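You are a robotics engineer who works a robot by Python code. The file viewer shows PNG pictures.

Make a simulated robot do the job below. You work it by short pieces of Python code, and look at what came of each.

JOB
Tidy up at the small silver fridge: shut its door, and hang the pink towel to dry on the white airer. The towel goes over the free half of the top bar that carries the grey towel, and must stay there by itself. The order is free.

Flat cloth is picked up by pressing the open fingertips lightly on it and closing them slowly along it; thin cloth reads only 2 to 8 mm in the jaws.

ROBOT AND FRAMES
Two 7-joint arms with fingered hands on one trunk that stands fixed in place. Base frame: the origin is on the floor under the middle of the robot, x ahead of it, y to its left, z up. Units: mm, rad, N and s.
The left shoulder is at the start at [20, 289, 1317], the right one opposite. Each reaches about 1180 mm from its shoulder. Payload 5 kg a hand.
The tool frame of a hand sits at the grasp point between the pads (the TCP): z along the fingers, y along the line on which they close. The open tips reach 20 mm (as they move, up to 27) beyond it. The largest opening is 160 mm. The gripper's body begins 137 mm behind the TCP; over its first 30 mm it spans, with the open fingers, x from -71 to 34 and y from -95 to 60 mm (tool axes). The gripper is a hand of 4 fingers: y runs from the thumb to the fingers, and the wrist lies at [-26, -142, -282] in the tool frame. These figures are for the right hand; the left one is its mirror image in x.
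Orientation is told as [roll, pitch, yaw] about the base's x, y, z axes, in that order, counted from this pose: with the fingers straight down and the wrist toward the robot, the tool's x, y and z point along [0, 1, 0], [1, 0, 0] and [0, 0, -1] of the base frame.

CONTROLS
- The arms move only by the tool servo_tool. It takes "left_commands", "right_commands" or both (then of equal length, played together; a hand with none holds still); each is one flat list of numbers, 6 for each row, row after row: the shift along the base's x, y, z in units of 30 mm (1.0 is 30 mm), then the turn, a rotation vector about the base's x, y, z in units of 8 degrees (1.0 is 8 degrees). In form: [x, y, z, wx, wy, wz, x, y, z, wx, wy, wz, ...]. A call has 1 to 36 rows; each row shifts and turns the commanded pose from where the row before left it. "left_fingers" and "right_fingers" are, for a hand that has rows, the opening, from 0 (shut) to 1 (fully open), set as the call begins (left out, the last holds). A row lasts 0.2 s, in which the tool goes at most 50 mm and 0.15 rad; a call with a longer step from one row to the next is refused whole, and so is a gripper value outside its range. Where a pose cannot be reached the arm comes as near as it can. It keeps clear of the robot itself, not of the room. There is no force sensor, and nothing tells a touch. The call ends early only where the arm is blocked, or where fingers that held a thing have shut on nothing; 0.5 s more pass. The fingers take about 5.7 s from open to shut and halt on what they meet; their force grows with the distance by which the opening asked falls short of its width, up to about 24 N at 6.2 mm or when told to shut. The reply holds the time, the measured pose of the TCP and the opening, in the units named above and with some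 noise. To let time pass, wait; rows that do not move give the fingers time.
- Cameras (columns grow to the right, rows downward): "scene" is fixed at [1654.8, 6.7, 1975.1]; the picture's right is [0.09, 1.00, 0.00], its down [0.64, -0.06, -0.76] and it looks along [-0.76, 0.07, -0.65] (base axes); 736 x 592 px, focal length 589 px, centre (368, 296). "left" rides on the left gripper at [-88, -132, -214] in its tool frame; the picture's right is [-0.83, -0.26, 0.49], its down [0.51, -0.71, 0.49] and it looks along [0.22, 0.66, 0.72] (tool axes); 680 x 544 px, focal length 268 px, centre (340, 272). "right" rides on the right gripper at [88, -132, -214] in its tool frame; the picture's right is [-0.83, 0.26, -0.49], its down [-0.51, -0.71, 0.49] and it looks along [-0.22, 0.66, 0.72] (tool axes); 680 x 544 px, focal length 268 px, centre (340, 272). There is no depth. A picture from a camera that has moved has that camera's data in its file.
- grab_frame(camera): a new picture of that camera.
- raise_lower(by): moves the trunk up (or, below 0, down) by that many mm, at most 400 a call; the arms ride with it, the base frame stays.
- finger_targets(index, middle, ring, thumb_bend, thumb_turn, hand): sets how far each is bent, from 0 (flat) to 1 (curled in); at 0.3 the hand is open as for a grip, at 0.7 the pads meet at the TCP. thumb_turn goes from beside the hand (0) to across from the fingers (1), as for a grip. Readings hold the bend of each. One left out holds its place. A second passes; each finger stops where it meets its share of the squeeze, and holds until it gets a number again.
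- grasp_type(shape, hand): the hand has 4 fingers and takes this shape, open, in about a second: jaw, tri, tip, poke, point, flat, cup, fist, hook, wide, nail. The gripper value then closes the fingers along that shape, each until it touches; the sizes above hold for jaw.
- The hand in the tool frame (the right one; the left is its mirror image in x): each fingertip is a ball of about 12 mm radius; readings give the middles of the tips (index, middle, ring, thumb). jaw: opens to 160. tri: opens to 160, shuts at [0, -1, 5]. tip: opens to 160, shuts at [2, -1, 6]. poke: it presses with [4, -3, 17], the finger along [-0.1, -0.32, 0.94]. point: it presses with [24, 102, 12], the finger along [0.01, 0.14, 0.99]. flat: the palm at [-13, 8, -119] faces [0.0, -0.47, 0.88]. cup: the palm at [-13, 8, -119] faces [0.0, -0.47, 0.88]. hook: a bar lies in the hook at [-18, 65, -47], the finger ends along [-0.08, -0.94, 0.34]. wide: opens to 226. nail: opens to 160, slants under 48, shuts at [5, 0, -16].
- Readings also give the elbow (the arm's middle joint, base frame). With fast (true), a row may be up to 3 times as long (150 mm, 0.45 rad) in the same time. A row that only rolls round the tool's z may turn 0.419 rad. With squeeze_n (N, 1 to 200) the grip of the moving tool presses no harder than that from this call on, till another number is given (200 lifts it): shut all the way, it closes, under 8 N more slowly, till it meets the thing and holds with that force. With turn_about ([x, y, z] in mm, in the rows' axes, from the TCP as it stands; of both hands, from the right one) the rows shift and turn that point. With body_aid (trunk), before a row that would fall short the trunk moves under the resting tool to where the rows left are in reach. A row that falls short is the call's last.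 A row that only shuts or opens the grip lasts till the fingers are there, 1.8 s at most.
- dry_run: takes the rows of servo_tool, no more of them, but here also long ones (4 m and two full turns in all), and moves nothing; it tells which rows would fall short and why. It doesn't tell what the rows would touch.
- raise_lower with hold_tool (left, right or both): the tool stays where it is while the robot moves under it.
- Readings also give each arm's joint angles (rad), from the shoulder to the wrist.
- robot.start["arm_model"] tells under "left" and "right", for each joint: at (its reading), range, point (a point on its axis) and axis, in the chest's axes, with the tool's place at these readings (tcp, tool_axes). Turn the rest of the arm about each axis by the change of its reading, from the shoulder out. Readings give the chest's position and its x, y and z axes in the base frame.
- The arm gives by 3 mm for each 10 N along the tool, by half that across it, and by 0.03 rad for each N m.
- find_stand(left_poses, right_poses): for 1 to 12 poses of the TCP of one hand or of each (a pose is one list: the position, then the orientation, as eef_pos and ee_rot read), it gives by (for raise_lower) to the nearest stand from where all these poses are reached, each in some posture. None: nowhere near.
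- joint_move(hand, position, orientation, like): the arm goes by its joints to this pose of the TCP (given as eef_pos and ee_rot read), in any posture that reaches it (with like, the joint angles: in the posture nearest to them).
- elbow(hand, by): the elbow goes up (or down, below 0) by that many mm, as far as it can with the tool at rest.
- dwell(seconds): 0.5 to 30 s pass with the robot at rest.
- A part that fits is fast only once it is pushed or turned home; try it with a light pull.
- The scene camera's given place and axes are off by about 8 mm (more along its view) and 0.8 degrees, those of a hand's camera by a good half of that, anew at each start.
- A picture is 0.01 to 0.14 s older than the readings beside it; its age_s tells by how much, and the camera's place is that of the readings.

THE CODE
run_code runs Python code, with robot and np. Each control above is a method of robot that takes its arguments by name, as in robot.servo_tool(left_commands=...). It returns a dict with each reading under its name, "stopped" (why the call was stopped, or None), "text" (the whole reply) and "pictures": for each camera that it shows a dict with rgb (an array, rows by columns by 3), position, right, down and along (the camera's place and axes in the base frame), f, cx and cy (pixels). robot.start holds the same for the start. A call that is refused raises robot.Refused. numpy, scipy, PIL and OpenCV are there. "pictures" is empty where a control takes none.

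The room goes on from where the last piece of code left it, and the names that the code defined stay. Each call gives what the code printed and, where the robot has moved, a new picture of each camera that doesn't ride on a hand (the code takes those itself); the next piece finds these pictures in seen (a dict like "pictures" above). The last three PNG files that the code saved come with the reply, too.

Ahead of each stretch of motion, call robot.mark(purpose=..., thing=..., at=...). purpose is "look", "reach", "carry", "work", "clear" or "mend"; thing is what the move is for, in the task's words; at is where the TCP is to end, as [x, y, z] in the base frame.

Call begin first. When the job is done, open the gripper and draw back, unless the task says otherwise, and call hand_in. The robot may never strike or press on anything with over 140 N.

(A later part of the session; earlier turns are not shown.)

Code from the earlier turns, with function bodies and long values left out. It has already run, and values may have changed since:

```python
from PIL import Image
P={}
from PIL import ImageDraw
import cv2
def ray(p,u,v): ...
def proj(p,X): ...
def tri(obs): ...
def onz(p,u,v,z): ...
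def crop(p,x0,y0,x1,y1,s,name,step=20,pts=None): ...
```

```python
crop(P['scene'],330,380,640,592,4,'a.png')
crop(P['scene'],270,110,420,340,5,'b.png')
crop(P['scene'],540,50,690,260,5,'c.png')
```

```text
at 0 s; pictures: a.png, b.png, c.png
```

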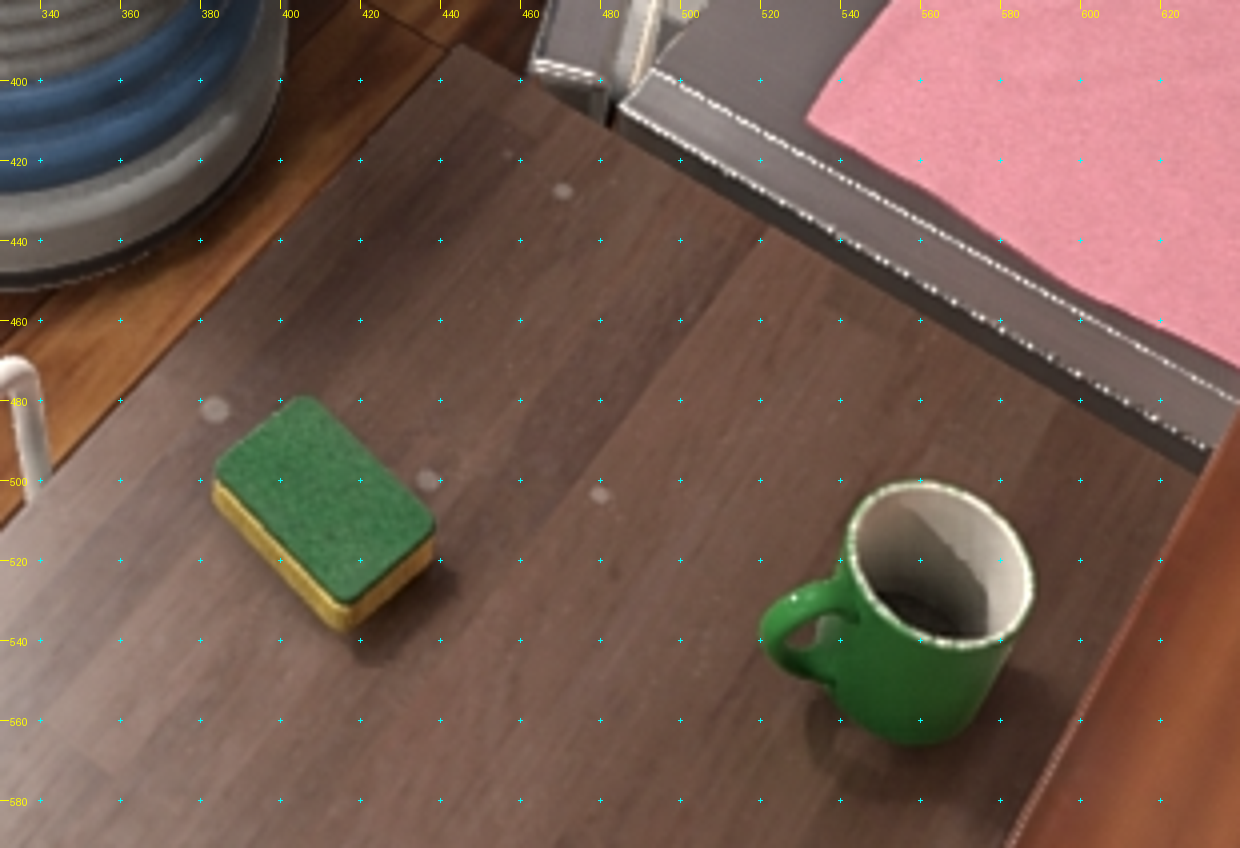

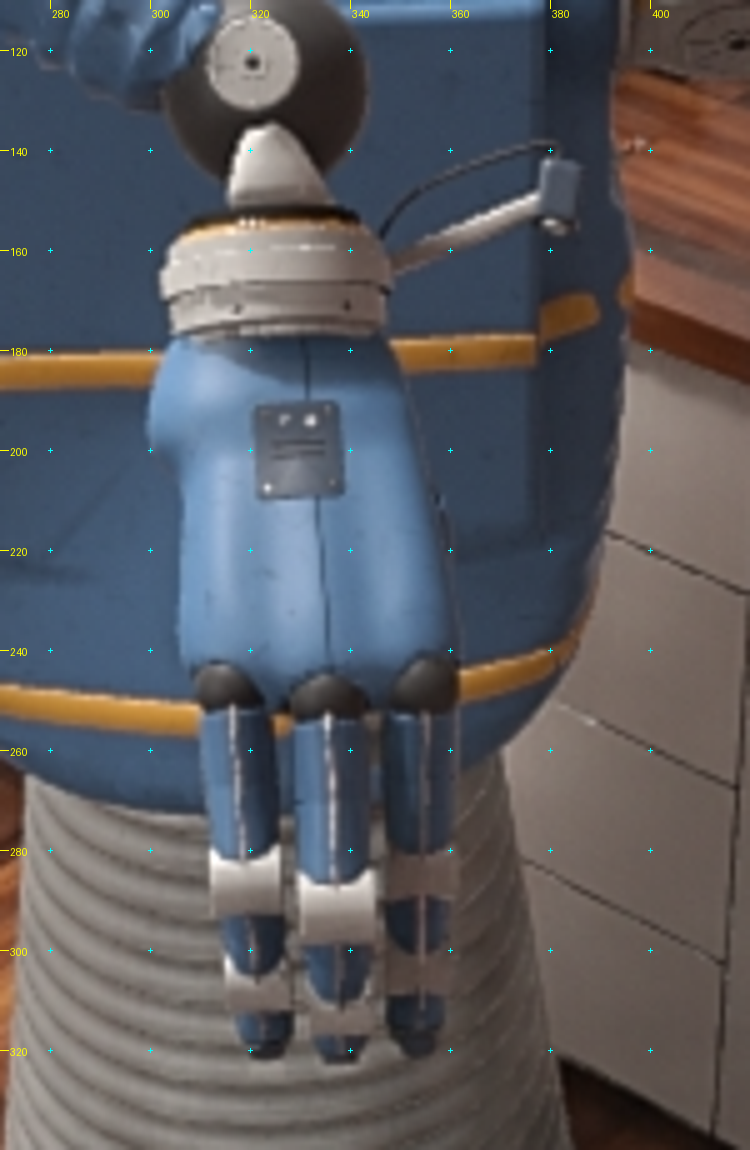

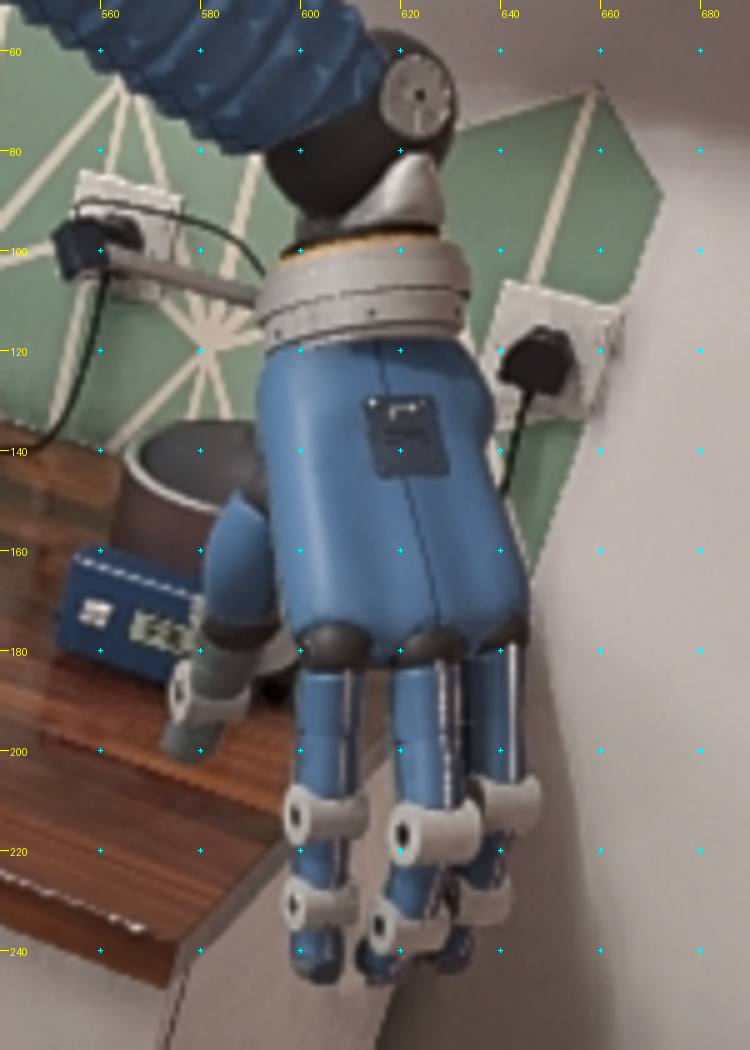

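```python
from scipy.optimize import least_squares
from scipy.spatial.transform import Rotation as Rot
np.set_printoptions(suppress=True,precision=1,linewidth=150)
OB={
's1':dict(scene=(470.5,427.7),left=(480.8,184.3),right=(185,244)),
's2':dict(scene=(383.8,482.2),left=(531.2,113.8),right=(298.9,258.3)),
's3':dict(scene=(436.8,499.9),left=(481,131.3),right=(270.3,223.4)),
's4':dict(scene=(479.8,503.6),left=(449.2,147.5),right=(242.3,201.1)),
's5':dict(left=(358.3,191),right=(149.6,120.6)),
's6':dict(left=(433.8,116.5),right=(287.5,177.5)),
's7':dict(left=(453.4,103.9),right=(306.5,190.9)),
'wc':dict(scene=(445,390.7),left=(528.7,201),right=(163.5,296.5)),
'wb':dict(left=(316.5,203),right=(113.5,71.5)),
'tA':dict(scene=(531.5,409.5),left=(435.7,256),right=(62,238.5)),
'tB':dict(left=(341,245.2),right=(52,123)),
'fH':dict(scene=(484.5,406.5),left=(483.5,241),right=(111.5,281)),
'fF':dict(scene=(580.5,294.5),left=(406,506)),
'dH':dict(scene=(463,397),left=(513,246),right=(115.5,311.5)),
'b1':dict(scene=(322,479),left=(582.5,62),right=(349.5,274)),
'g1':dict(scene=(304,465),left=(613,54),right=(361,291)),
'g2':dict(scene=(210.5,393),right=(422,418)),
'f1':dict(left=(544.5,288),right=(231,374)),
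'l1':dict(left=(548,267.5),right=(243.5,365)),
'f2':dict(scene=(124,569),right=(354,493)),
'l2':dict(scene=(119.5,542),right=(368,501)),
'b2':dict(scene=(266,534),left=(590,24.5)),
}
for k,o in OB.items():
    X,e=tri([(P[c],*uv) for c,uv in o.items()]);print(k,X,e)
def adj(p,x):
    R=Rot.from_rotvec(x[3:6]).as_matrix();q=dict(p)
    q['position']=p['position']+x[:3]
    for k in['right','down','along']:q[k]=R@p[k]
    return q
cams=['scene','left','right']
keys=list(OB)
X0=np.array([tri([(P[c],*uv) for c,uv in OB[k].items()])[0] for k in keys])
def res(x):
    Q={c:adj(P[c],x[6*i:6*i+6]) for i,c in enumerate(cams)}
    X=x[18:].reshape(-1,3);r=[]
    for k,Xk in zip(keys,X):
        s=0.4 if k[0]=='s' else 1.0
        for c,uv in OB[k].items(): r+=list((proj(Q[c],Xk)-uv)/s)
    for i,c in enumerate(cams):
        m=1 if c=='scene' else .55
        r+=list(x[6*i:6*i+3]/(6*m))+list(x[6*i+3:6*i+6]/(np.radians(.5)*m))
    zs=np.array([X[keys.index(k)][2] for k in ['s1','s2','s3','s4','s5','s6','s7','wc','wb']]);r+=list((zs-zs.mean())/1.)
    r+=[(X[keys.index('fH')][2]-X[keys.index('fF')][2])/1,(X[keys.index('tA')][2]-X[keys.index('tB')][2])/1.5]
    r+=[(X[keys.index(k)][2]-5)/4 for k in['f1','f2']]
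    r+=[(X[keys.index('l1')][2]-X[keys.index('l2')][2])/2,(X[keys.index('b1')][2]-X[keys.index('b2')][2])/2,(X[keys.index('g1')][2]-X[keys.index('g2')][2])/3]
    return np.array(r)
s=least_squares(res,np.r_[np.zeros(18),X0.ravel()],x_scale=np.r_[([5]*3+[.01]*3)*3,[5]*X0.size])
print(s.cost);
for i in range(3):print(cams[i],s.x[6*i:6*i+3],np.degrees(s.x[6*i+3:6*i+6]).round(2).tolist())
Q={c:adj(P[c],s.x[6*i:6*i+6]) for i,c in enumerate(cams)};CX=s.x[:18].copy()
W=dict(zip(keys,s.x[18:].reshape(-1,3)))
for k in keys:print(k,W[k],[ (proj(Q[c],W[k])-uv).round(1).tolist() for c,uv in OB[k].items()])
R0=np.array([[0,1,0],[1,0,0],[0,0,-1.]]).T
def Rtool(rpy): return Rot.from_euler('xyz',rpy).as_matrix()@R0
def tips(r,h): return np.array(r[h+'_eef_pos'])+np.array(r[h+'_fingertips'])@Rtool(r[h+'_ee_rot']).T
crop(Q['scene'],270,110,420,340,5,'b.png',pts=list(tips(robot.start,'right'))+[P['right']['position']])
crop(Q['scene'],540,50,690,260,5,'c.png',pts=list(tips(robot.start,'left'))+[P['left']['position']])
```

```text
s1 [874.4 305.6 905.9] [array([-1.2,  1.3]), array([ 1.7, -0.7]), array([-3.2, -2.1])]
s2 [991.4  97.1 907.2] [array([-2.2,  1.1]), array([ 2.1, -1.7]), array([-3.3, -1.7])]
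s3 [1041.3  198.4  907.1] [array([-1.7,  1.4]), array([ 1.7, -1.3]), array([-3. , -1.6])]
s4 [1057.3  282.3  906.7] [array([-1.3,  1.6]), array([ 1.7, -1. ]), array([-2.8, -1.9])]
s5 [1138.6  563.5  895.1] [array([0.6, 0.6]), array([ 0.2, -1.2])]
s6 [1259.   230.8  889.8] [array([0.2, 0.2]), array([ 0.1, -0.3])]
s7 [1256.4  162.8  889. ] [array([0.1, 0.1]), array([ 0.1, -0.2])]
wc [763.  270.  904.8] [array([-1.3,  1.2]), array([ 2.3, -0.5]), array([-3.5, -2.5])]
wb [1214.5  710.4  898.9] [array([0.4, 0.4]), array([ 0.1, -0.9])]
tA [795.6 479.6 850.5] [array([-0.8,  1.4]), array([ 1.7, -0.1]), array([-4. , -2.7])]
tB [1024.9  699.6  837.1] [array([0.7, 0.7]), array([ 0.2, -1.6])]
fH [769.8 371.5 843.6] [array([-1.1,  1.1]), array([1.9, 0. ]), array([-3.2, -2.6])]
fF [379.6 764.  844.2] [array([ 0.6, -0.1]), array([ 1., -0.])]
dH [727.3 330.3 833.8] [array([-0.5,  0.9]), array([ 2. , -0.2]), array([-2.5, -1.8])]
b1 [997.6 -26.1 949. ] [array([-1.9,  0.5]), array([ 2.6, -1.5]), array([-2.6, -1.9])]
g1 [963.8 -62.7 951.7] [array([-2.8,  0.4]), array([ 2.9, -3.2]), array([-4.2, -1.5])]
g2 [ 755.8 -268.1  957.4] [array([-2.2, -1.6]), array([-2.8, -1.9])]
f1 [946.2  34.1 -75.1] [array([0.9, 0.5]), array([ 0.1, -0.9])]
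l1 [963.9  14.4  83.3] [array([1.1, 0.6]), array([ 0.2, -1.1])]
f2 [ 674.8 -720.2   23.3] [array([-2. , -1.2]), array([-1.3, -1.2])]
l2 [ 656.8 -701.6  169.5] [array([-2.6, -1.7]), array([-1.9, -1.8])]
b2 [1102.8 -126.4  950.9] [array([0.6, 0.4]), array([ 0.7, -0.5])]
8.589222176067949
scene [ 1.5 -5.   4.2] [0.03, 0.01, 0.07]
left [-1.6 -2.3 -0.4] [-0.38, 0.03, -0.06]
right [ 1.2  3.8 -1.3] [0.32, 0.1, 0.1]
s1 [871.2 304.2 909.1] [[0.0, -0.0], [-0.1, 0.0], [0.1, 0.1]]
s2 [988.9  96.4 908.9] [[-0.2, 0.0], [-0.1, -0.1], [-0.3, -0.0]]
s3 [1038.2  197.5  909. ] [[-0.0, 0.0], [-0.1, -0.1], [-0.1, 0.1]]
s4 [1053.9  281.1  908.8] [[0.0, -0.0], [0.1, 0.0], [-0.0, -0.1]]
s5 [1119.5  557.4  909. ] [[0.1, 0.2], [0.1, -0.1]]
s6 [1230.1  234.4  908.8] [[0.1, -0.1], [-0.1, -0.1]]
s7 [1226.4  169.2  908.9] [[-0.0, -0.1], [-0.1, 0.0]]
wc [760.2 268.7 908.9] [[0.2, -0.0], [0.3, 0.1], [0.0, -0.2]]
wb [1197.8  704.   909.1] [[-0.6, 0.4], [0.2, 0.5]]
tA [792.7 477.1 854.4] [[-0.2, 0.3], [0.0, 0.1], [-0.1, -0.0]]
tB [1007.6  688.7  854.2] [[0.3, -0.2], [-0.1, -0.2]]
fH [766.8 369.8 847.8] [[0.1, -0.2], [0.1, 0.4], [0.3, -0.2]]
fF [378.4 757.5 847.8] [[0.2, -0.1], [0.1, -0.0]]
dH [724.5 329.1 839. ] [[1.0, -0.6], [-0.2, 0.2], [0.7, 0.5]]
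b1 [995.8 -27.1 951. ] [[0.2, -0.4], [0.0, 0.4], [0.9, -0.4]]
g1 [962.3 -63.5 952.6] [[-0.5, -0.1], [-0.3, -0.5], [-0.8, 0.1]]
g2 [ 756.1 -269.8  953. ] [[0.3, 0.3], [0.2, 0.2]]
f1 [919.4  49.9   5. ] [[-0.1, -0.1], [-0.0, 0.2]]
l1 [936.6  31.4 154.7] [[0.1, -0.1], [-0.2, -0.1]]
f2 [ 672.2 -724.8    5.8] [[0.2, 0.4], [0.2, 0.5]]
l2 [ 654.5 -705.4  154.7] [[-0.3, -0.1], [-0.4, -0.1]]
b2 [1102.  -133.3  951.9] [[-0.1, 0.2], [0.2, 0.4]]
at 0 s; pictures: b.png, c.png
```

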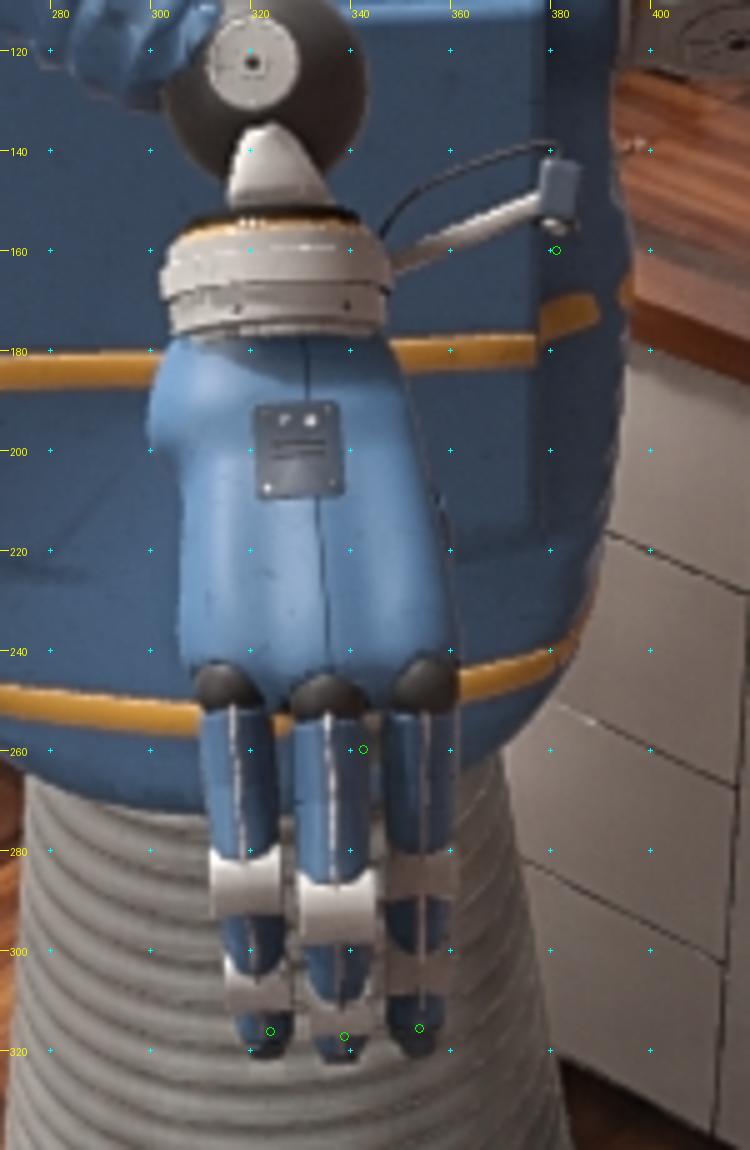

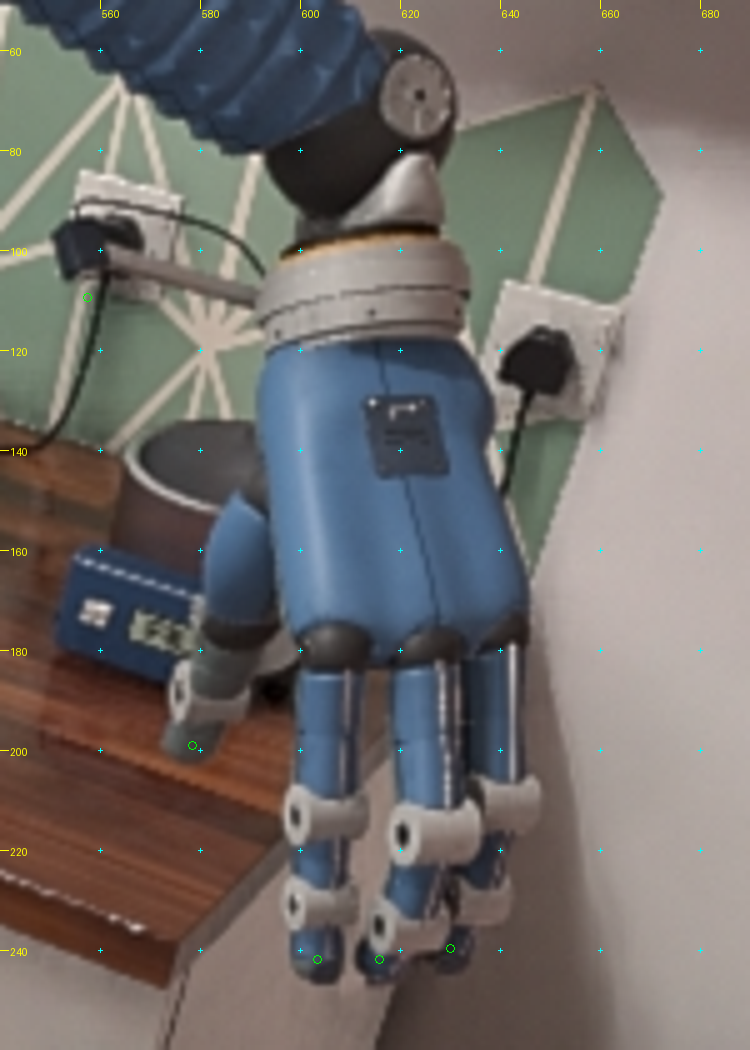

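```python
A_=np.array([1,1,0])/2**.5;B_=np.array([-1,1,0])/2**.5;Z_=np.array([0,0,1.])
M=np.array([A_,B_,Z_])
def rm(X):return np.array(X)@M.T
def bs(X):return np.array(X,float)@M
for k in keys:print(k,rm(W[k]))
S=Q['scene']
for n,(u,v,z) in dict(towC=(608.5,315.5,852),towA=(531.5,409.5,852),tow_e1=(705,359.5,852),tow_e2=(645,473.5,852),doorO=(499.5,270.5,845),doorI=(515,273,845),doorHI=(481,399,845),doorHO=(463,395.5,845),bar1far=(116,321.5,952),bar2far=(60,354,952),leg=(209,496,10),counter2=(574,237.5,909),counter2b=(398,167,909)).items():
    X=onz(S,u,v,z);print(n,X,rm(X))
for n,(u,v,z) in dict(fback=(82,96,848)).items():
    X=onz(Q['right'],u,v,z);print(n,X,rm(X))
def ortho(p,z,a0,a1,b0,b1,s=1.5):
    aa,bb=np.meshgrid(np.arange(a0,a1,1/s),np.arange(b1,b0,-1/s))
    X=np.stack([aa,bb,np.full_like(aa,z)],-1)@M
    d=X-p['position'];zz=d@p['along']
    u=p['cx']+p['f']*(d@p['right'])/zz-.5;v=p['cy']+p['f']*(d@p['down'])/zz-.5
    u[zz<=0]=-10
    im=cv2.remap(p['rgb'],u.astype('f4'),v.astype('f4'),cv2.INTER_CUBIC)
    im=Image.fromarray(im);dr=ImageDraw.Draw(im)
    for a in range((a0//50+1)*50,a1,50):
        dr.text(((a-a0)*s,2),str(a),fill='yellow')
        for b in range((b0//50+1)*50,b1,50):
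            x,y=(a-a0)*s,(b1-b)*s;dr.line([(x-3,y),(x+3,y)],fill='cyan');dr.line([(x,y-3),(x,y+3)],fill='cyan')
    for b in range((b0//50+1)*50,b1,50):dr.text((2,(b1-b)*s-4),str(b),fill='yellow')
    return im
for c,n in zip(cams,'abc'): ortho(Q[c],850,450,1400,-400,400,1.3).save(n+'.png')
print(rm(robot.start['left_eef_pos']),rm(robot.start['right_eef_pos']),rm([20,289,1317]),rm([20,-289,1317]))
```

```text
s1 [ 831.1 -400.9  909.1]
s2 [ 767.4 -631.1  908.9]
s3 [ 873.8 -594.5  909. ]
s4 [ 944.  -546.4  908.8]
s5 [1185.8 -397.5  909. ]
s6 [1035.6 -704.   908.8]
s7 [ 986.8 -747.6  908.9]
wc [ 727.6 -347.5  908.9]
wb [1344.7 -349.2  909.1]
tA [ 897.8 -223.2  854.4]
tB [1199.5 -225.5  854.2]
fH [ 803.7 -280.8  847.8]
fF [803.2 268.1 847.8]
dH [ 745.  -279.5  839. ]
b1 [ 685.  -723.4  951. ]
g1 [ 635.5 -725.3  952.6]
g2 [ 343.8 -725.4  953. ]
f1 [ 685.4 -614.8    5. ]
l1 [ 684.5 -640.1  154.7]
f2 [ -37.2 -987.8    5.8]
l2 [ -36.  -961.6  154.7]
b2 [ 685.  -873.5  951.9]
towC [480.9 799.5 852. ] [905.3 225.3 852. ]
towA [789.9 478.8 852. ] [ 897.1 -220.   852. ]
tow_e1 [670.5 982.6 852. ] [1168.9  220.7  852. ]
tow_e2 [984.6 672.1 852. ] [1171.5 -221.   852. ]
doorO [238.9 548.4 845. ] [556.7 218.9 845. ]
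doorI [255.8 593.3 845. ] [600.4 238.6 845. ]
doorHI [741.1 367.5 845. ] [ 783.9 -264.2  845. ]
doorHO [726.1 325.7 845. ] [ 743.7 -283.1  845. ]
bar1far [ 490.9 -538.2  952. ] [ -33.4 -727.7  952. ]
bar2far [ 596.9 -646.   952. ] [ -34.7 -878.8  952. ]
leg [ 425.5 -471.9   10. ] [ -32.8 -634.6   10. ]
counter2 [173.  798.5 909. ] [687.  442.3 909. ]
counter2b [-342.3  302.3  909. ] [-28.3 455.8 909. ]
fback [1130.7  733.5  848. ] [1318.2 -280.9  848. ]
[ 826.7   83.  1216.8] [ 525.  -463.5 1197.3] [ 218.5  190.2 1317. ] [-190.2 -218.5 1317. ]
at 0 s; pictures: a.png, b.png, c.png
```

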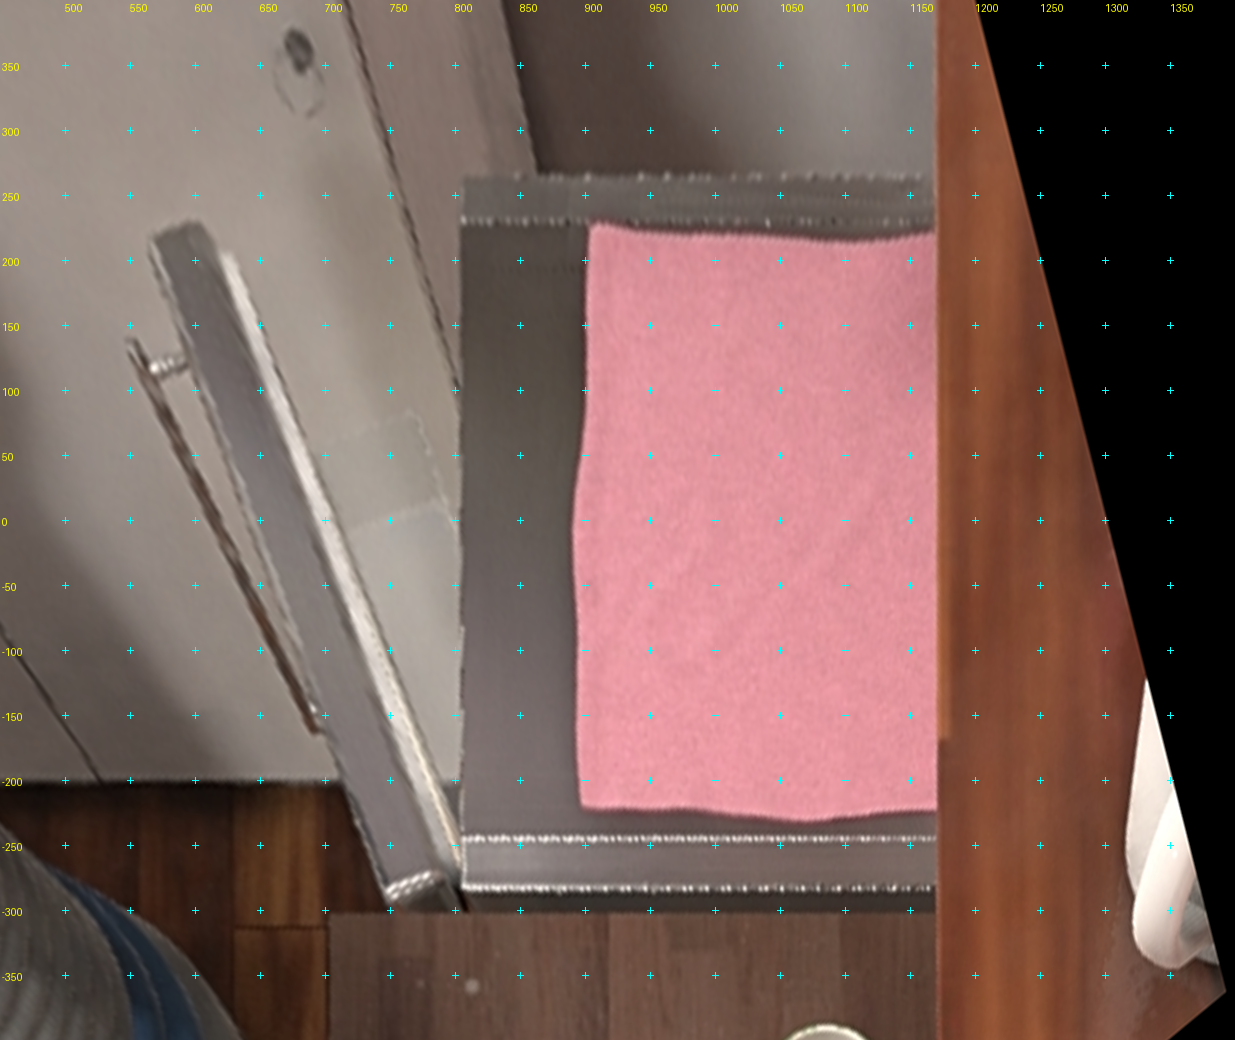

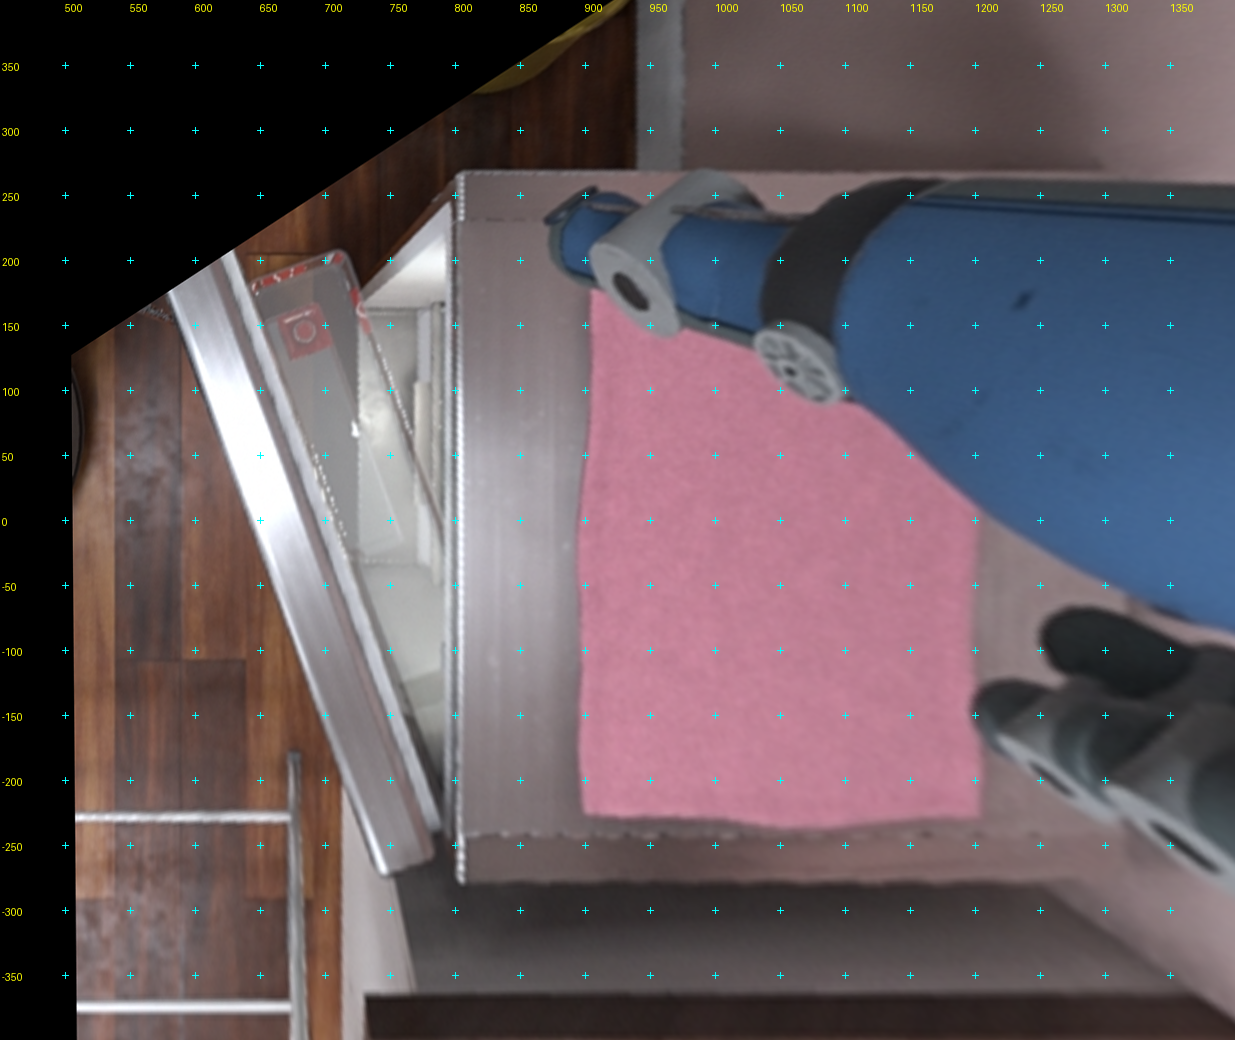

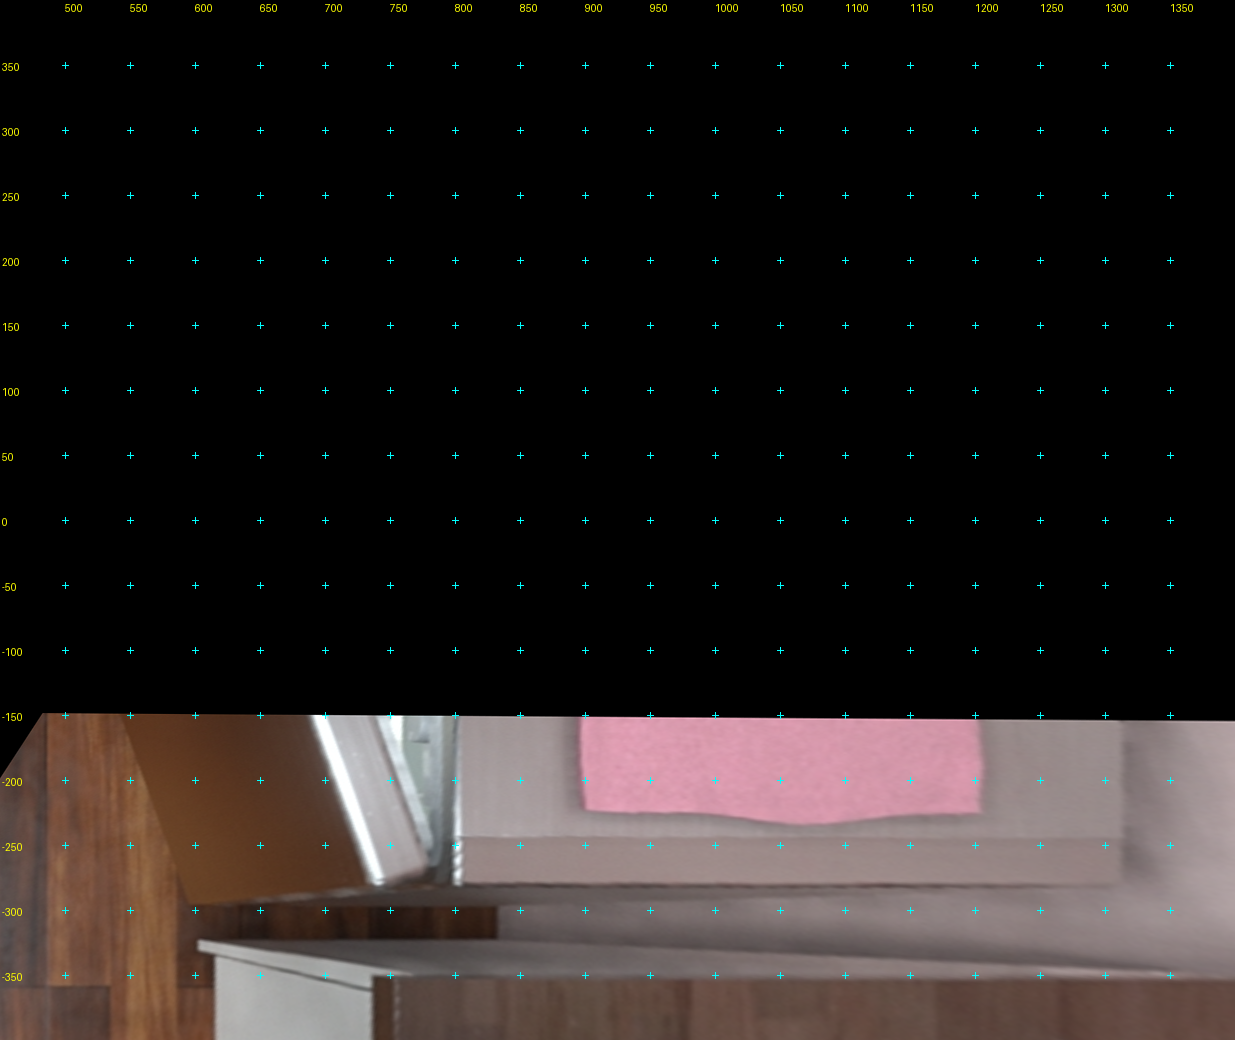

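```python
from scipy.interpolate import CubicSpline, PchipInterpolator
from scipy.spatial.transform import RotationSpline
def ori(yaw,tilt=0,lean=0):
    # yaw about z (deg); tilt: fingers swing toward tool +y; lean: fingers swing toward tool +x
    return Rot.from_euler('z',yaw,degrees=True)*Rot.from_euler('y',-tilt,degrees=True)*Rot.from_euler('x',lean,degrees=True)
def TM(o): return o.as_matrix()@R0
def pose(r,h): return np.array(r[h+'_eef_pos'],float),Rot.from_euler('xyz',r[h+'_ee_rot'])
def path(wps,step=42,rstep=0.12,n=None,ease=(2,3)):
    ps=np.array([w[0] for w in wps]);o0=wps[0][1]
    rv=np.array([(w[1]*o0.inv()).as_rotvec() for w in wps])
    d=[max(np.linalg.norm(ps[i+1]-ps[i])/step,(wps[i+1][1]*wps[i][1].inv()).magnitude()/rstep,1e-3) for i in range(len(wps)-1)]
    t=np.r_[0,np.cumsum(d)]
    fp=PchipInterpolator(t,rm(ps));fr=PchipInterpolator(t,rv)
    tt=np.linspace(0,t[-1],600);pp=fp(tt);rr=Rot.from_rotvec(fr(tt))
    c=np.r_[0,np.cumsum(np.maximum(np.linalg.norm(np.diff(pp,axis=0),axis=1)/step,(rr[1:]*rr[:-1].inv()).magnitude()/rstep)+1e-9)]
    if n is None: n=int(np.ceil(c[-1]+(ease[0]+ease[1])/2))
    w=np.array([min(1,(i+1)/(ease[0]+1),(n-i)/(ease[1]+1)) for i in range(n)])
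    ts=np.interp(np.r_[0,np.cumsum(w)]/w.sum()*c[-1],c,tt)
    return [(bs(fp(x)),Rot.from_rotvec(fr(x))*o0) for x in ts]
def rows(pl):
    out=[]
    for (p0,o0),(p1,o1) in zip(pl[:-1],pl[1:]):
        out+=list((p1-p0)/30)+list(np.degrees((o1*o0.inv()).as_rotvec())/8)
    return [float(x) for x in out]
cur={h:pose(robot.start,h) for h in['left','right']}
TH=np.array([0,-93,3.])
H=np.array([750,-277.])
def thumb_at(phi,r=390,z=800,n=14):
    f=np.radians(phi);return np.r_[H+r*np.array([-np.sin(f),np.cos(f)])+n*np.array([-np.cos(f),-np.sin(f)]),z]
def tcp_for(ptr,o,off): return bs(ptr)-TM(o)@off
oD=ori(35,33)
print(TM(oD).round(2).tolist())
pre=thumb_at(25)
w1=[cur['left'],(tcp_for(pre+[8,0,110],ori(30,28),TH),ori(30,28)),(tcp_for(pre,oD,TH),oD)]
p1=path(w1)
p2=[(tcp_for(thumb_at(f),oD,TH),oD) for f in np.linspace(25,0,8)]
oG=ori(-37,0,4);G=bs([1045,138,872])
p3=path([p2[-1],(bs([850,115,960]),ori(20,25)),(bs([1030,138,950]),ori(-33,2,4)),(G,oG)])
print(len(p1),len(p2),len(p3))
r=robot.dry_run(left_commands=rows(p1)+rows(p2));print(r)
r=robot.dry_run(left_commands=rows(p1[::2]+[p1[-1]])+rows(p2)+rows(p3));print(r['text'])
```

```text
[[-0.57, 0.69, 0.45], [0.82, 0.48, 0.31], [0.0, 0.54, -0.84]]
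14 8 17
{'stopped': None, 'text': 'left hand would fall short: row 5, 6, 7, 8, 9, 10, 11, 12 (row 5: joint 4 at its end (1 is at the shoulder); short by 11.0 mm and 0.017 rad; another posture of the arm reaches the last pose; with body_aid the robot looks for a place from which the rows are in reach)\nleft fingertips at the last pose, as now bent (base frame): [[573.0, 680.0, 901.0], [557.0, 705.0, 900.0], [538.0, 727.0, 906.0], [439.0, 599.0, 802.0]]', 'left hand would fall short': 'row 5, 6, 7, 8, 9, 10, 11, 12 (row 5: joint 4 at its end (1 is at the shoulder); short by 11.0 mm and 0.017 rad; another posture of the arm reaches the last pose; with body_aid the robot looks for a place from which the rows are in reach)', 'left fingertips at the last pose, as now bent (base frame)': [[573.0, 680.0, 901.0], [557.0, 705.0, 900.0], [538.0, 727.0, 906.0], [439.0, 599.0, 802.0]], 'pictures': {}}
left hand would fall short: row 3, 4, 5, 6, 7, 8, 9, 10, 11, 12 (row 3: joint 4 at its end (1 is at the shoulder); short by 50.0 mm and 0.105 rad; another posture of the arm reaches the last pose; with body_aid the robot looks for a place from which the rows are in reach)
left fingertips at the last pose, as now bent (base frame): [[706.0, 772.0, 868.0], [725.0, 796.0, 870.0], [743.0, 818.0, 878.0], [566.0, 892.0, 871.0]]
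at 0 s; pictures: scene
```

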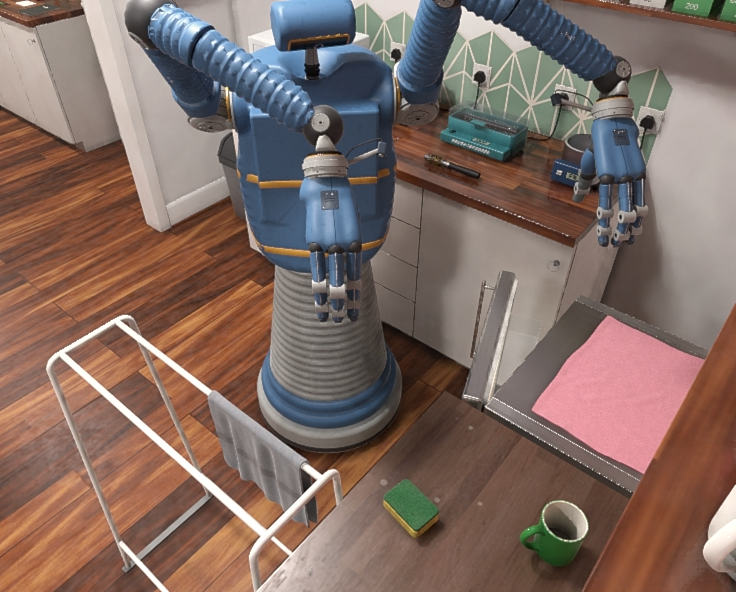

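```python
AM=robot.start['arm_model'];CP=np.array(robot.start['chest position']);CA=np.array(robot.start['chest axes']).T
def fk(h,q,cp=None):
    cp=CP if cp is None else cp
    m=AM[h];R=np.eye(3);t=np.zeros(3);pts=[];ax=[]
    for i in range(7):
        p=np.array(m['point'][i]);a=np.array(m['axis'][i]);a=a/np.linalg.norm(a)
        pts.append(R@p+t);ax.append(R@a)
        Ri=Rot.from_rotvec(a*(q[i]-m['at'][i])).as_matrix()
        t=R@(p-Ri@p)+t;R=R@Ri
    return cp+CA@(R@np.array(m['tcp'])+t),CA@R@np.array(m['tool_axes']).T,cp+np.array(pts)@CA.T,np.array(ax)@CA.T
for q4 in[0.035,.2,.4,.6,1,2,2.3,2.4,2.513]:
    q=np.array(AM['left']['at']);q[3]=q4;_,_,pts,_=fk('left',q);print(q4,round(np.linalg.norm(pts[5]-pts[1])))
SH={h:fk(h,AM[h]['at'])[2][1] for h in AM}
def wrist(h,p,o): return p+TM(o)@np.array([26 if h=='left' else -26,-142,-282])
def wd(h,pl): return np.array([np.linalg.norm(wrist(h,*x)-SH[h]) for x in pl]).round()
print(wd('left',p1),wd('left',p2),wd('left',p3))
for yaw,tilt in[(35,33),(25,28),(20,25)]:
    oD=ori(yaw,tilt);pre=thumb_at(24.5,z=795)
    w1=[cur['left'],(tcp_for(pre+[75,0,185],ori(yaw*.5,tilt*.3),TH),ori(yaw*.5,tilt*.3)),(tcp_for(pre+[8,0,70],ori(yaw*.85,tilt*.7),TH),ori(yaw*.85,tilt*.7)),(tcp_for(pre,oD,TH),oD)]
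    p1=path(w1);p2=[(tcp_for(thumb_at(f,z=795),oD,TH),oD) for f in np.linspace(24.5,0,8)]
    print(wd('left',p1));print(robot.dry_run(left_commands=rows(p1)+rows(p2))['text'])
```

```text
0.035 861
0.2 863
0.4 857
0.6 842
1 788
2 524
2.3 416
2.4 378
2.513 333
[557. 536. 493. 430. 373. 323. 284. 261. 257. 272. 299. 324. 342. 351.] [351. 361. 372. 385. 399. 414. 431. 448.] [448. 442. 433. 429. 448. 483. 521. 562. 604. 647. 690. 733. 776. 811. 823. 830. 834.]
[557. 549. 530. 499. 465. 430. 396. 366. 333. 309. 310. 329. 346. 357.]
left hand would fall short: row 8, 9, 10, 11, 12 (row 8: joint 4 at its end (1 is at the shoulder); short by 3.0 mm and 0.0 rad; another posture of the arm reaches the last pose; with body_aid the robot looks for a place from which the rows are in reach)
left fingertips at the last pose, as now bent (base frame): [[573.0, 679.0, 895.0], [557.0, 705.0, 895.0], [538.0, 727.0, 901.0], [439.0, 599.0, 797.0]]
[557. 549. 531. 503. 472. 441. 410. 382. 353. 326. 318. 331. 346. 356.]
left hand would fall short: row 9, 10, 11 (row 9: joint 4 at its end (1 is at the shoulder); short by 16.0 mm and 0.035 rad; another posture of the arm reaches the last pose; with body_aid the robot looks for a place from which the rows are in reach)
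left fingertips at the last pose, as now bent (base frame): [[592.0, 658.0, 881.0], [581.0, 686.0, 881.0], [567.0, 712.0, 887.0], [439.0, 599.0, 797.0]]
[557. 549. 531. 503. 474. 444. 415. 388. 361. 335. 326. 337. 351. 359.]
left hand would fall short: row 10 (row 10: joint 4 at its end (1 is at the shoulder); short by 40.0 mm and 0.087 rad; another posture of the arm reaches the last pose; with body_aid the robot looks for a place from which the rows are in reach)
left fingertips at the last pose, as now bent (base frame): [[601.0, 646.0, 873.0], [592.0, 675.0, 872.0], [580.0, 701.0, 878.0], [439.0, 599.0, 797.0]]
at 0 s; pictures: scene
```

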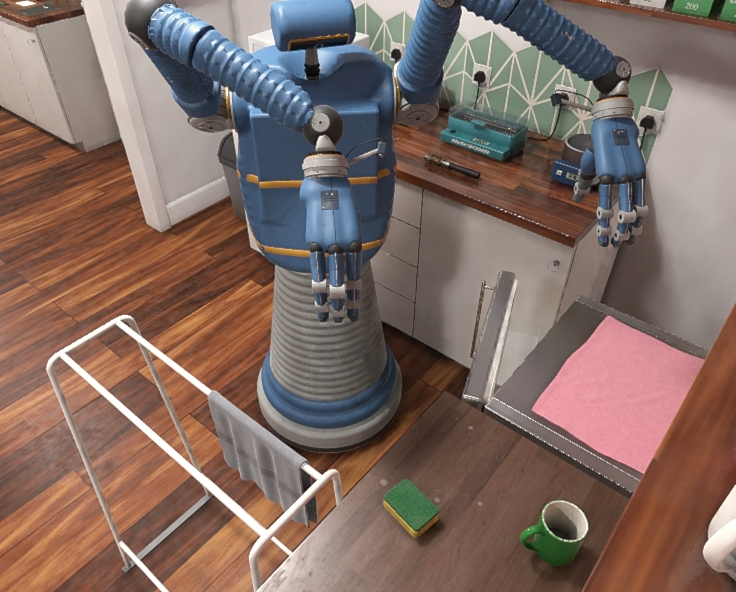

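```python
FT=np.array([[11,91,5.5],[-19,92,6],[-48,92.7,0.]])
def door_pose(phi,o,r=325,z=790):
    f=np.radians(phi);e=np.array([-np.sin(f),np.cos(f),0]);nin=np.array([np.cos(f),np.sin(f),0])
    T=rm(FT@TM(o).T)
    base=np.r_[H,z]+r*e-2*nin   # point on outer face
    p=base-T[1]
    lead=((p+T-base)@nin).max()+12
    return bs(p-lead*nin),o
for y0,y1,t in[(75,50,33),(80,55,33),(70,48,28)]:
    ph=np.linspace(25,0,9);p2=[door_pose(f,ori(y1+(y0-y1)*f/25,t)) for f in ph]
    w1=[cur['right'],(bs(rm(p2[0][0])+[-5,-130,70]),ori(y0*.85,t*.85)),p2[0]]
    p1=path(w1)
    p3=path([p2[-1],(bs([560,-80,870]),ori(48,22)),(np.array([690,-60,1090.]),ori(38,8)),(np.array([640,-420,1150.]),ori(32,3)),(np.array([400,-750,1150.]),ori(30,0))],step=46)
    print(len(p1),len(p3),rm(p2[0][0]),rm(p2[-1][0]),wrist('right',*p2[0]),wd('right',p1),wd('right',p2),wd('right',p3))
    print(robot.dry_run(right_commands=rows(p1)+rows(p2))['text'])
    print(robot.dry_run(right_commands=rows(p1[:-1:2]+p2[:-1:2]+p3[:-1:2]+[p3[-1]]))['text'])
```

```text
20 37 [520.8 -12.1 744.9] [654.2  59.9 744.9] [331.4  89.6 904.1] [640. 628. 607. 578. 554. 535. 522. 514. 511. 513. 519. 528. 541. 557. 574. 592. 611. 626. 636. 641.] [641. 648. 657. 668. 681. 695. 710. 726. 744.] [744. 730. 703. 664. 627. 595. 568. 546. 529. 518. 511. 508. 510. 515. 523. 532. 543. 553. 559. 562. 563. 564. 564. 565. 565. 565. 563. 563. 565.
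 570. 576. 585. 595. 607. 616. 623. 627.]
every row is in reach
right fingertips at the last pose, as now bent (base frame): [[460.0, 571.0, 793.0], [484.0, 553.0, 793.0], [505.0, 533.0, 798.0], [368.0, 445.0, 694.0]]
right hand would fall short: row 27, 28, 29, 30, 31, 32 (row 27: joint 7 at its end (1 is at the shoulder); short by 80.0 mm and 0.035 rad; another posture of the arm reaches the last pose; with body_aid the robot looks for a place from which the rows are in reach)
right fingertips at the last pose, as now bent (base frame): [[471.0, -696.0, 1148.0], [487.0, -722.0, 1147.0], [502.0, -747.0, 1153.0], [317.0, -798.0, 1150.0]]
20 37 [521.  -19.9 744.9] [651.1  52.7 744.9] [360.8  81.3 904.1] [640. 629. 608. 581. 557. 538. 525. 517. 515. 517. 524. 535. 549. 565. 583. 602. 621. 636. 646. 651.] [651. 656. 663. 672. 682. 694. 707. 721. 737.] [737. 723. 697. 658. 623. 592. 565. 543. 527. 516. 509. 507. 509. 515. 523. 533. 544. 554. 560. 562. 563. 564. 564. 565. 565. 565. 563. 563. 565.
 570. 576. 585. 595. 607. 616. 623. 627.]
every row is in reach
right fingertips at the last pose, as now bent (base frame): [[457.0, 567.0, 793.0], [483.0, 551.0, 793.0], [505.0, 533.0, 798.0], [377.0, 434.0, 694.0]]
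right hand would fall short: row 27, 28, 29, 30, 31, 32 (row 27: joint 7 at its end (1 is at the shoulder); short by 80.0 mm and 0.035 rad; another posture of the arm reaches the last pose; with body_aid the robot looks for a place from which the rows are in reach)
right fingertips at the last pose, as now bent (base frame): [[471.0, -696.0, 1148.0], [487.0, -722.0, 1147.0], [502.0, -747.0, 1153.0], [317.0, -798.0, 1149.0]]
19 37 [515.8  -6.7 752.1] [651.1  62.6 752.1] [305.7 108.9 934.4] [640. 628. 606. 577. 553. 535. 521. 513. 510. 512. 518. 528. 541. 556. 574. 592. 606. 616. 622.] [622. 632. 644. 657. 672. 687. 704. 722. 740.] [740. 727. 700. 662. 626. 593. 566. 544. 528. 516. 510. 508. 510. 515. 523. 533. 544. 554. 560. 562. 563. 564. 564. 565. 565. 565. 563. 563. 565.
 570. 576. 585. 595. 607. 616. 623. 627.]
every row is in reach
right fingertips at the last pose, as now bent (base frame): [[461.0, 572.0, 793.0], [484.0, 553.0, 793.0], [505.0, 532.0, 798.0], [360.0, 444.0, 708.0]]
right hand would fall short: row 25, 26, 27, 28, 29, 30, 31 (row 25: joint 7 at its end (1 is at the shoulder); short by 4.0 mm and 0.0 rad; another posture of the arm reaches the last pose; with body_aid the robot looks for a place from which the rows are in reach)
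right fingertips at the last pose, as now bent (base frame): [[471.0, -696.0, 1148.0], [487.0, -722.0, 1147.0], [502.0, -747.0, 1153.0], [317.0, -798.0, 1150.0]]
at 0 s; pictures: scene
```

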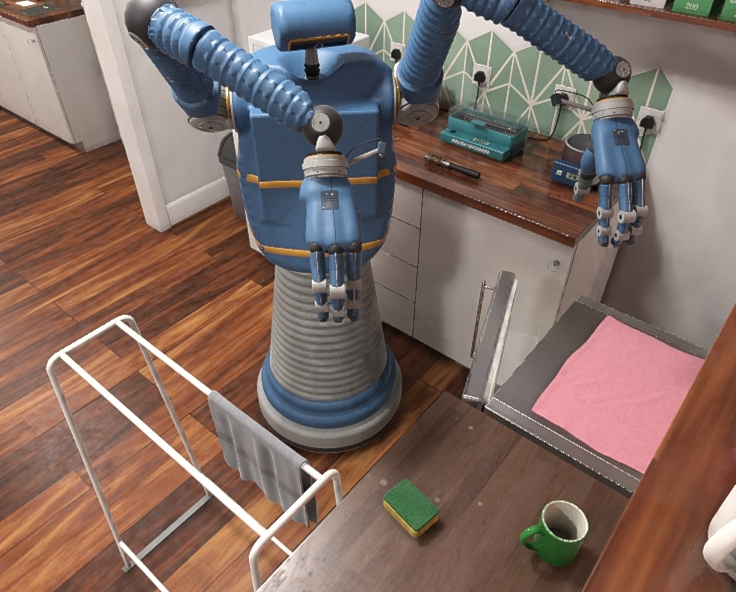

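```python
def cal(p,c):
    if c=='scene': return adj(p,CX[:6])
    i=cams.index(c);x=CX[6*i:6*i+6]
    F0=np.array([P[c][k] for k in['right','down','along']]).T;F=np.array([p[k] for k in['right','down','along']]).T
    T=F@F0.T
    return adj(p,np.r_[T@x[:3],T@x[3:]])
def grab(c,name=None,s=2):
    p=cal(robot.grab_frame(camera=c)['pictures'][c],c)
    if name:
        im=Image.fromarray(p['rgb']);im.resize((int(im.width*s),int(im.height*s)),Image.LANCZOS).save(name)
    return p
def run(h,pl,fingers=None,**kw):
    global last
    a={h+'_commands':rows(pl)}
    if fingers is not None:a[h+'_fingers']=fingers
    r=robot.servo_tool(**a,**kw);last=r
    cur[h]=pl[-1]
    p,o=pose(r,h)
    print('stopped',r['stopped'],'t',r['time_s'],'room',rm(p),'err',rm(p-pl[-1][0]),np.degrees((o*pl[-1][1].inv()).as_rotvec()),'w',r[h+'_grip_width'])
    print(' q',r[h+'_joint angles'],'elbow',r[h+'_elbow'],'chest',r['chest position'])
    print(' tips',r[h+'_fingertips'],'\n room tips',rm(tips(r,h)).round(1).tolist())
    return r
def oDoor(f): return ori(48+(73-48)*max(f,0)/25,33)
pre=door_pose(25,oDoor(25))
p1=path([cur['right'],(bs(rm(pre[0])+[-2,-150,100]),ori(56,26)),pre])
print(robot.dry_run(right_commands=rows(p1)+rows([door_pose(f,oDoor(f)) for f in np.linspace(25,-1,10)]))['text'])
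d=robot.dry_run(right_commands=rows(p1))['text']
if d.startswith('every'):
    robot.mark(purpose='reach',thing='fridge door',at=pre[0].tolist())
    r=run('right',p1)
    L1=grab('left','a.png');R1=grab('right','b.png')
```

```text
right hand would fall short: row 27 (row 27: the arm would meet the robot's body; short by 7.0 mm and 0.017 rad; the last pose is in reach with the trunk moved by -50.0 mm; with body_aid the robot looks for a place from which the rows are in reach)
right fingertips at the last pose, as now bent (base frame): [[465.0, 576.0, 793.0], [488.0, 557.0, 792.0], [508.0, 536.0, 798.0], [369.0, 453.0, 694.0]]
stopped None t 5.2 room [516.5  -8.  748.4] err [-3.5  1.4  3.5] [ 0.   0.1 -0.2] w 159.5
 q [1.325, -0.162, 0.763, 1.681, -0.635, 0.792, -0.922] elbow [436.4, -195.6, 1186.9] chest [8.2, 6.3, 1316.1]
 tips [[10.5, 92.0, 5.4], [-19.0, 91.8, 6.1], [-48.0, 92.4, 0.0], [0.2, -93.0, 2.9]] 
 room tips [[582.6, 38.6, 794.0], [596.5, 12.6, 793.3], [607.5, -14.4, 798.6], [448.8, -43.3, 695.3]]
at 5 s; pictures: scene, a.png, b.png
```

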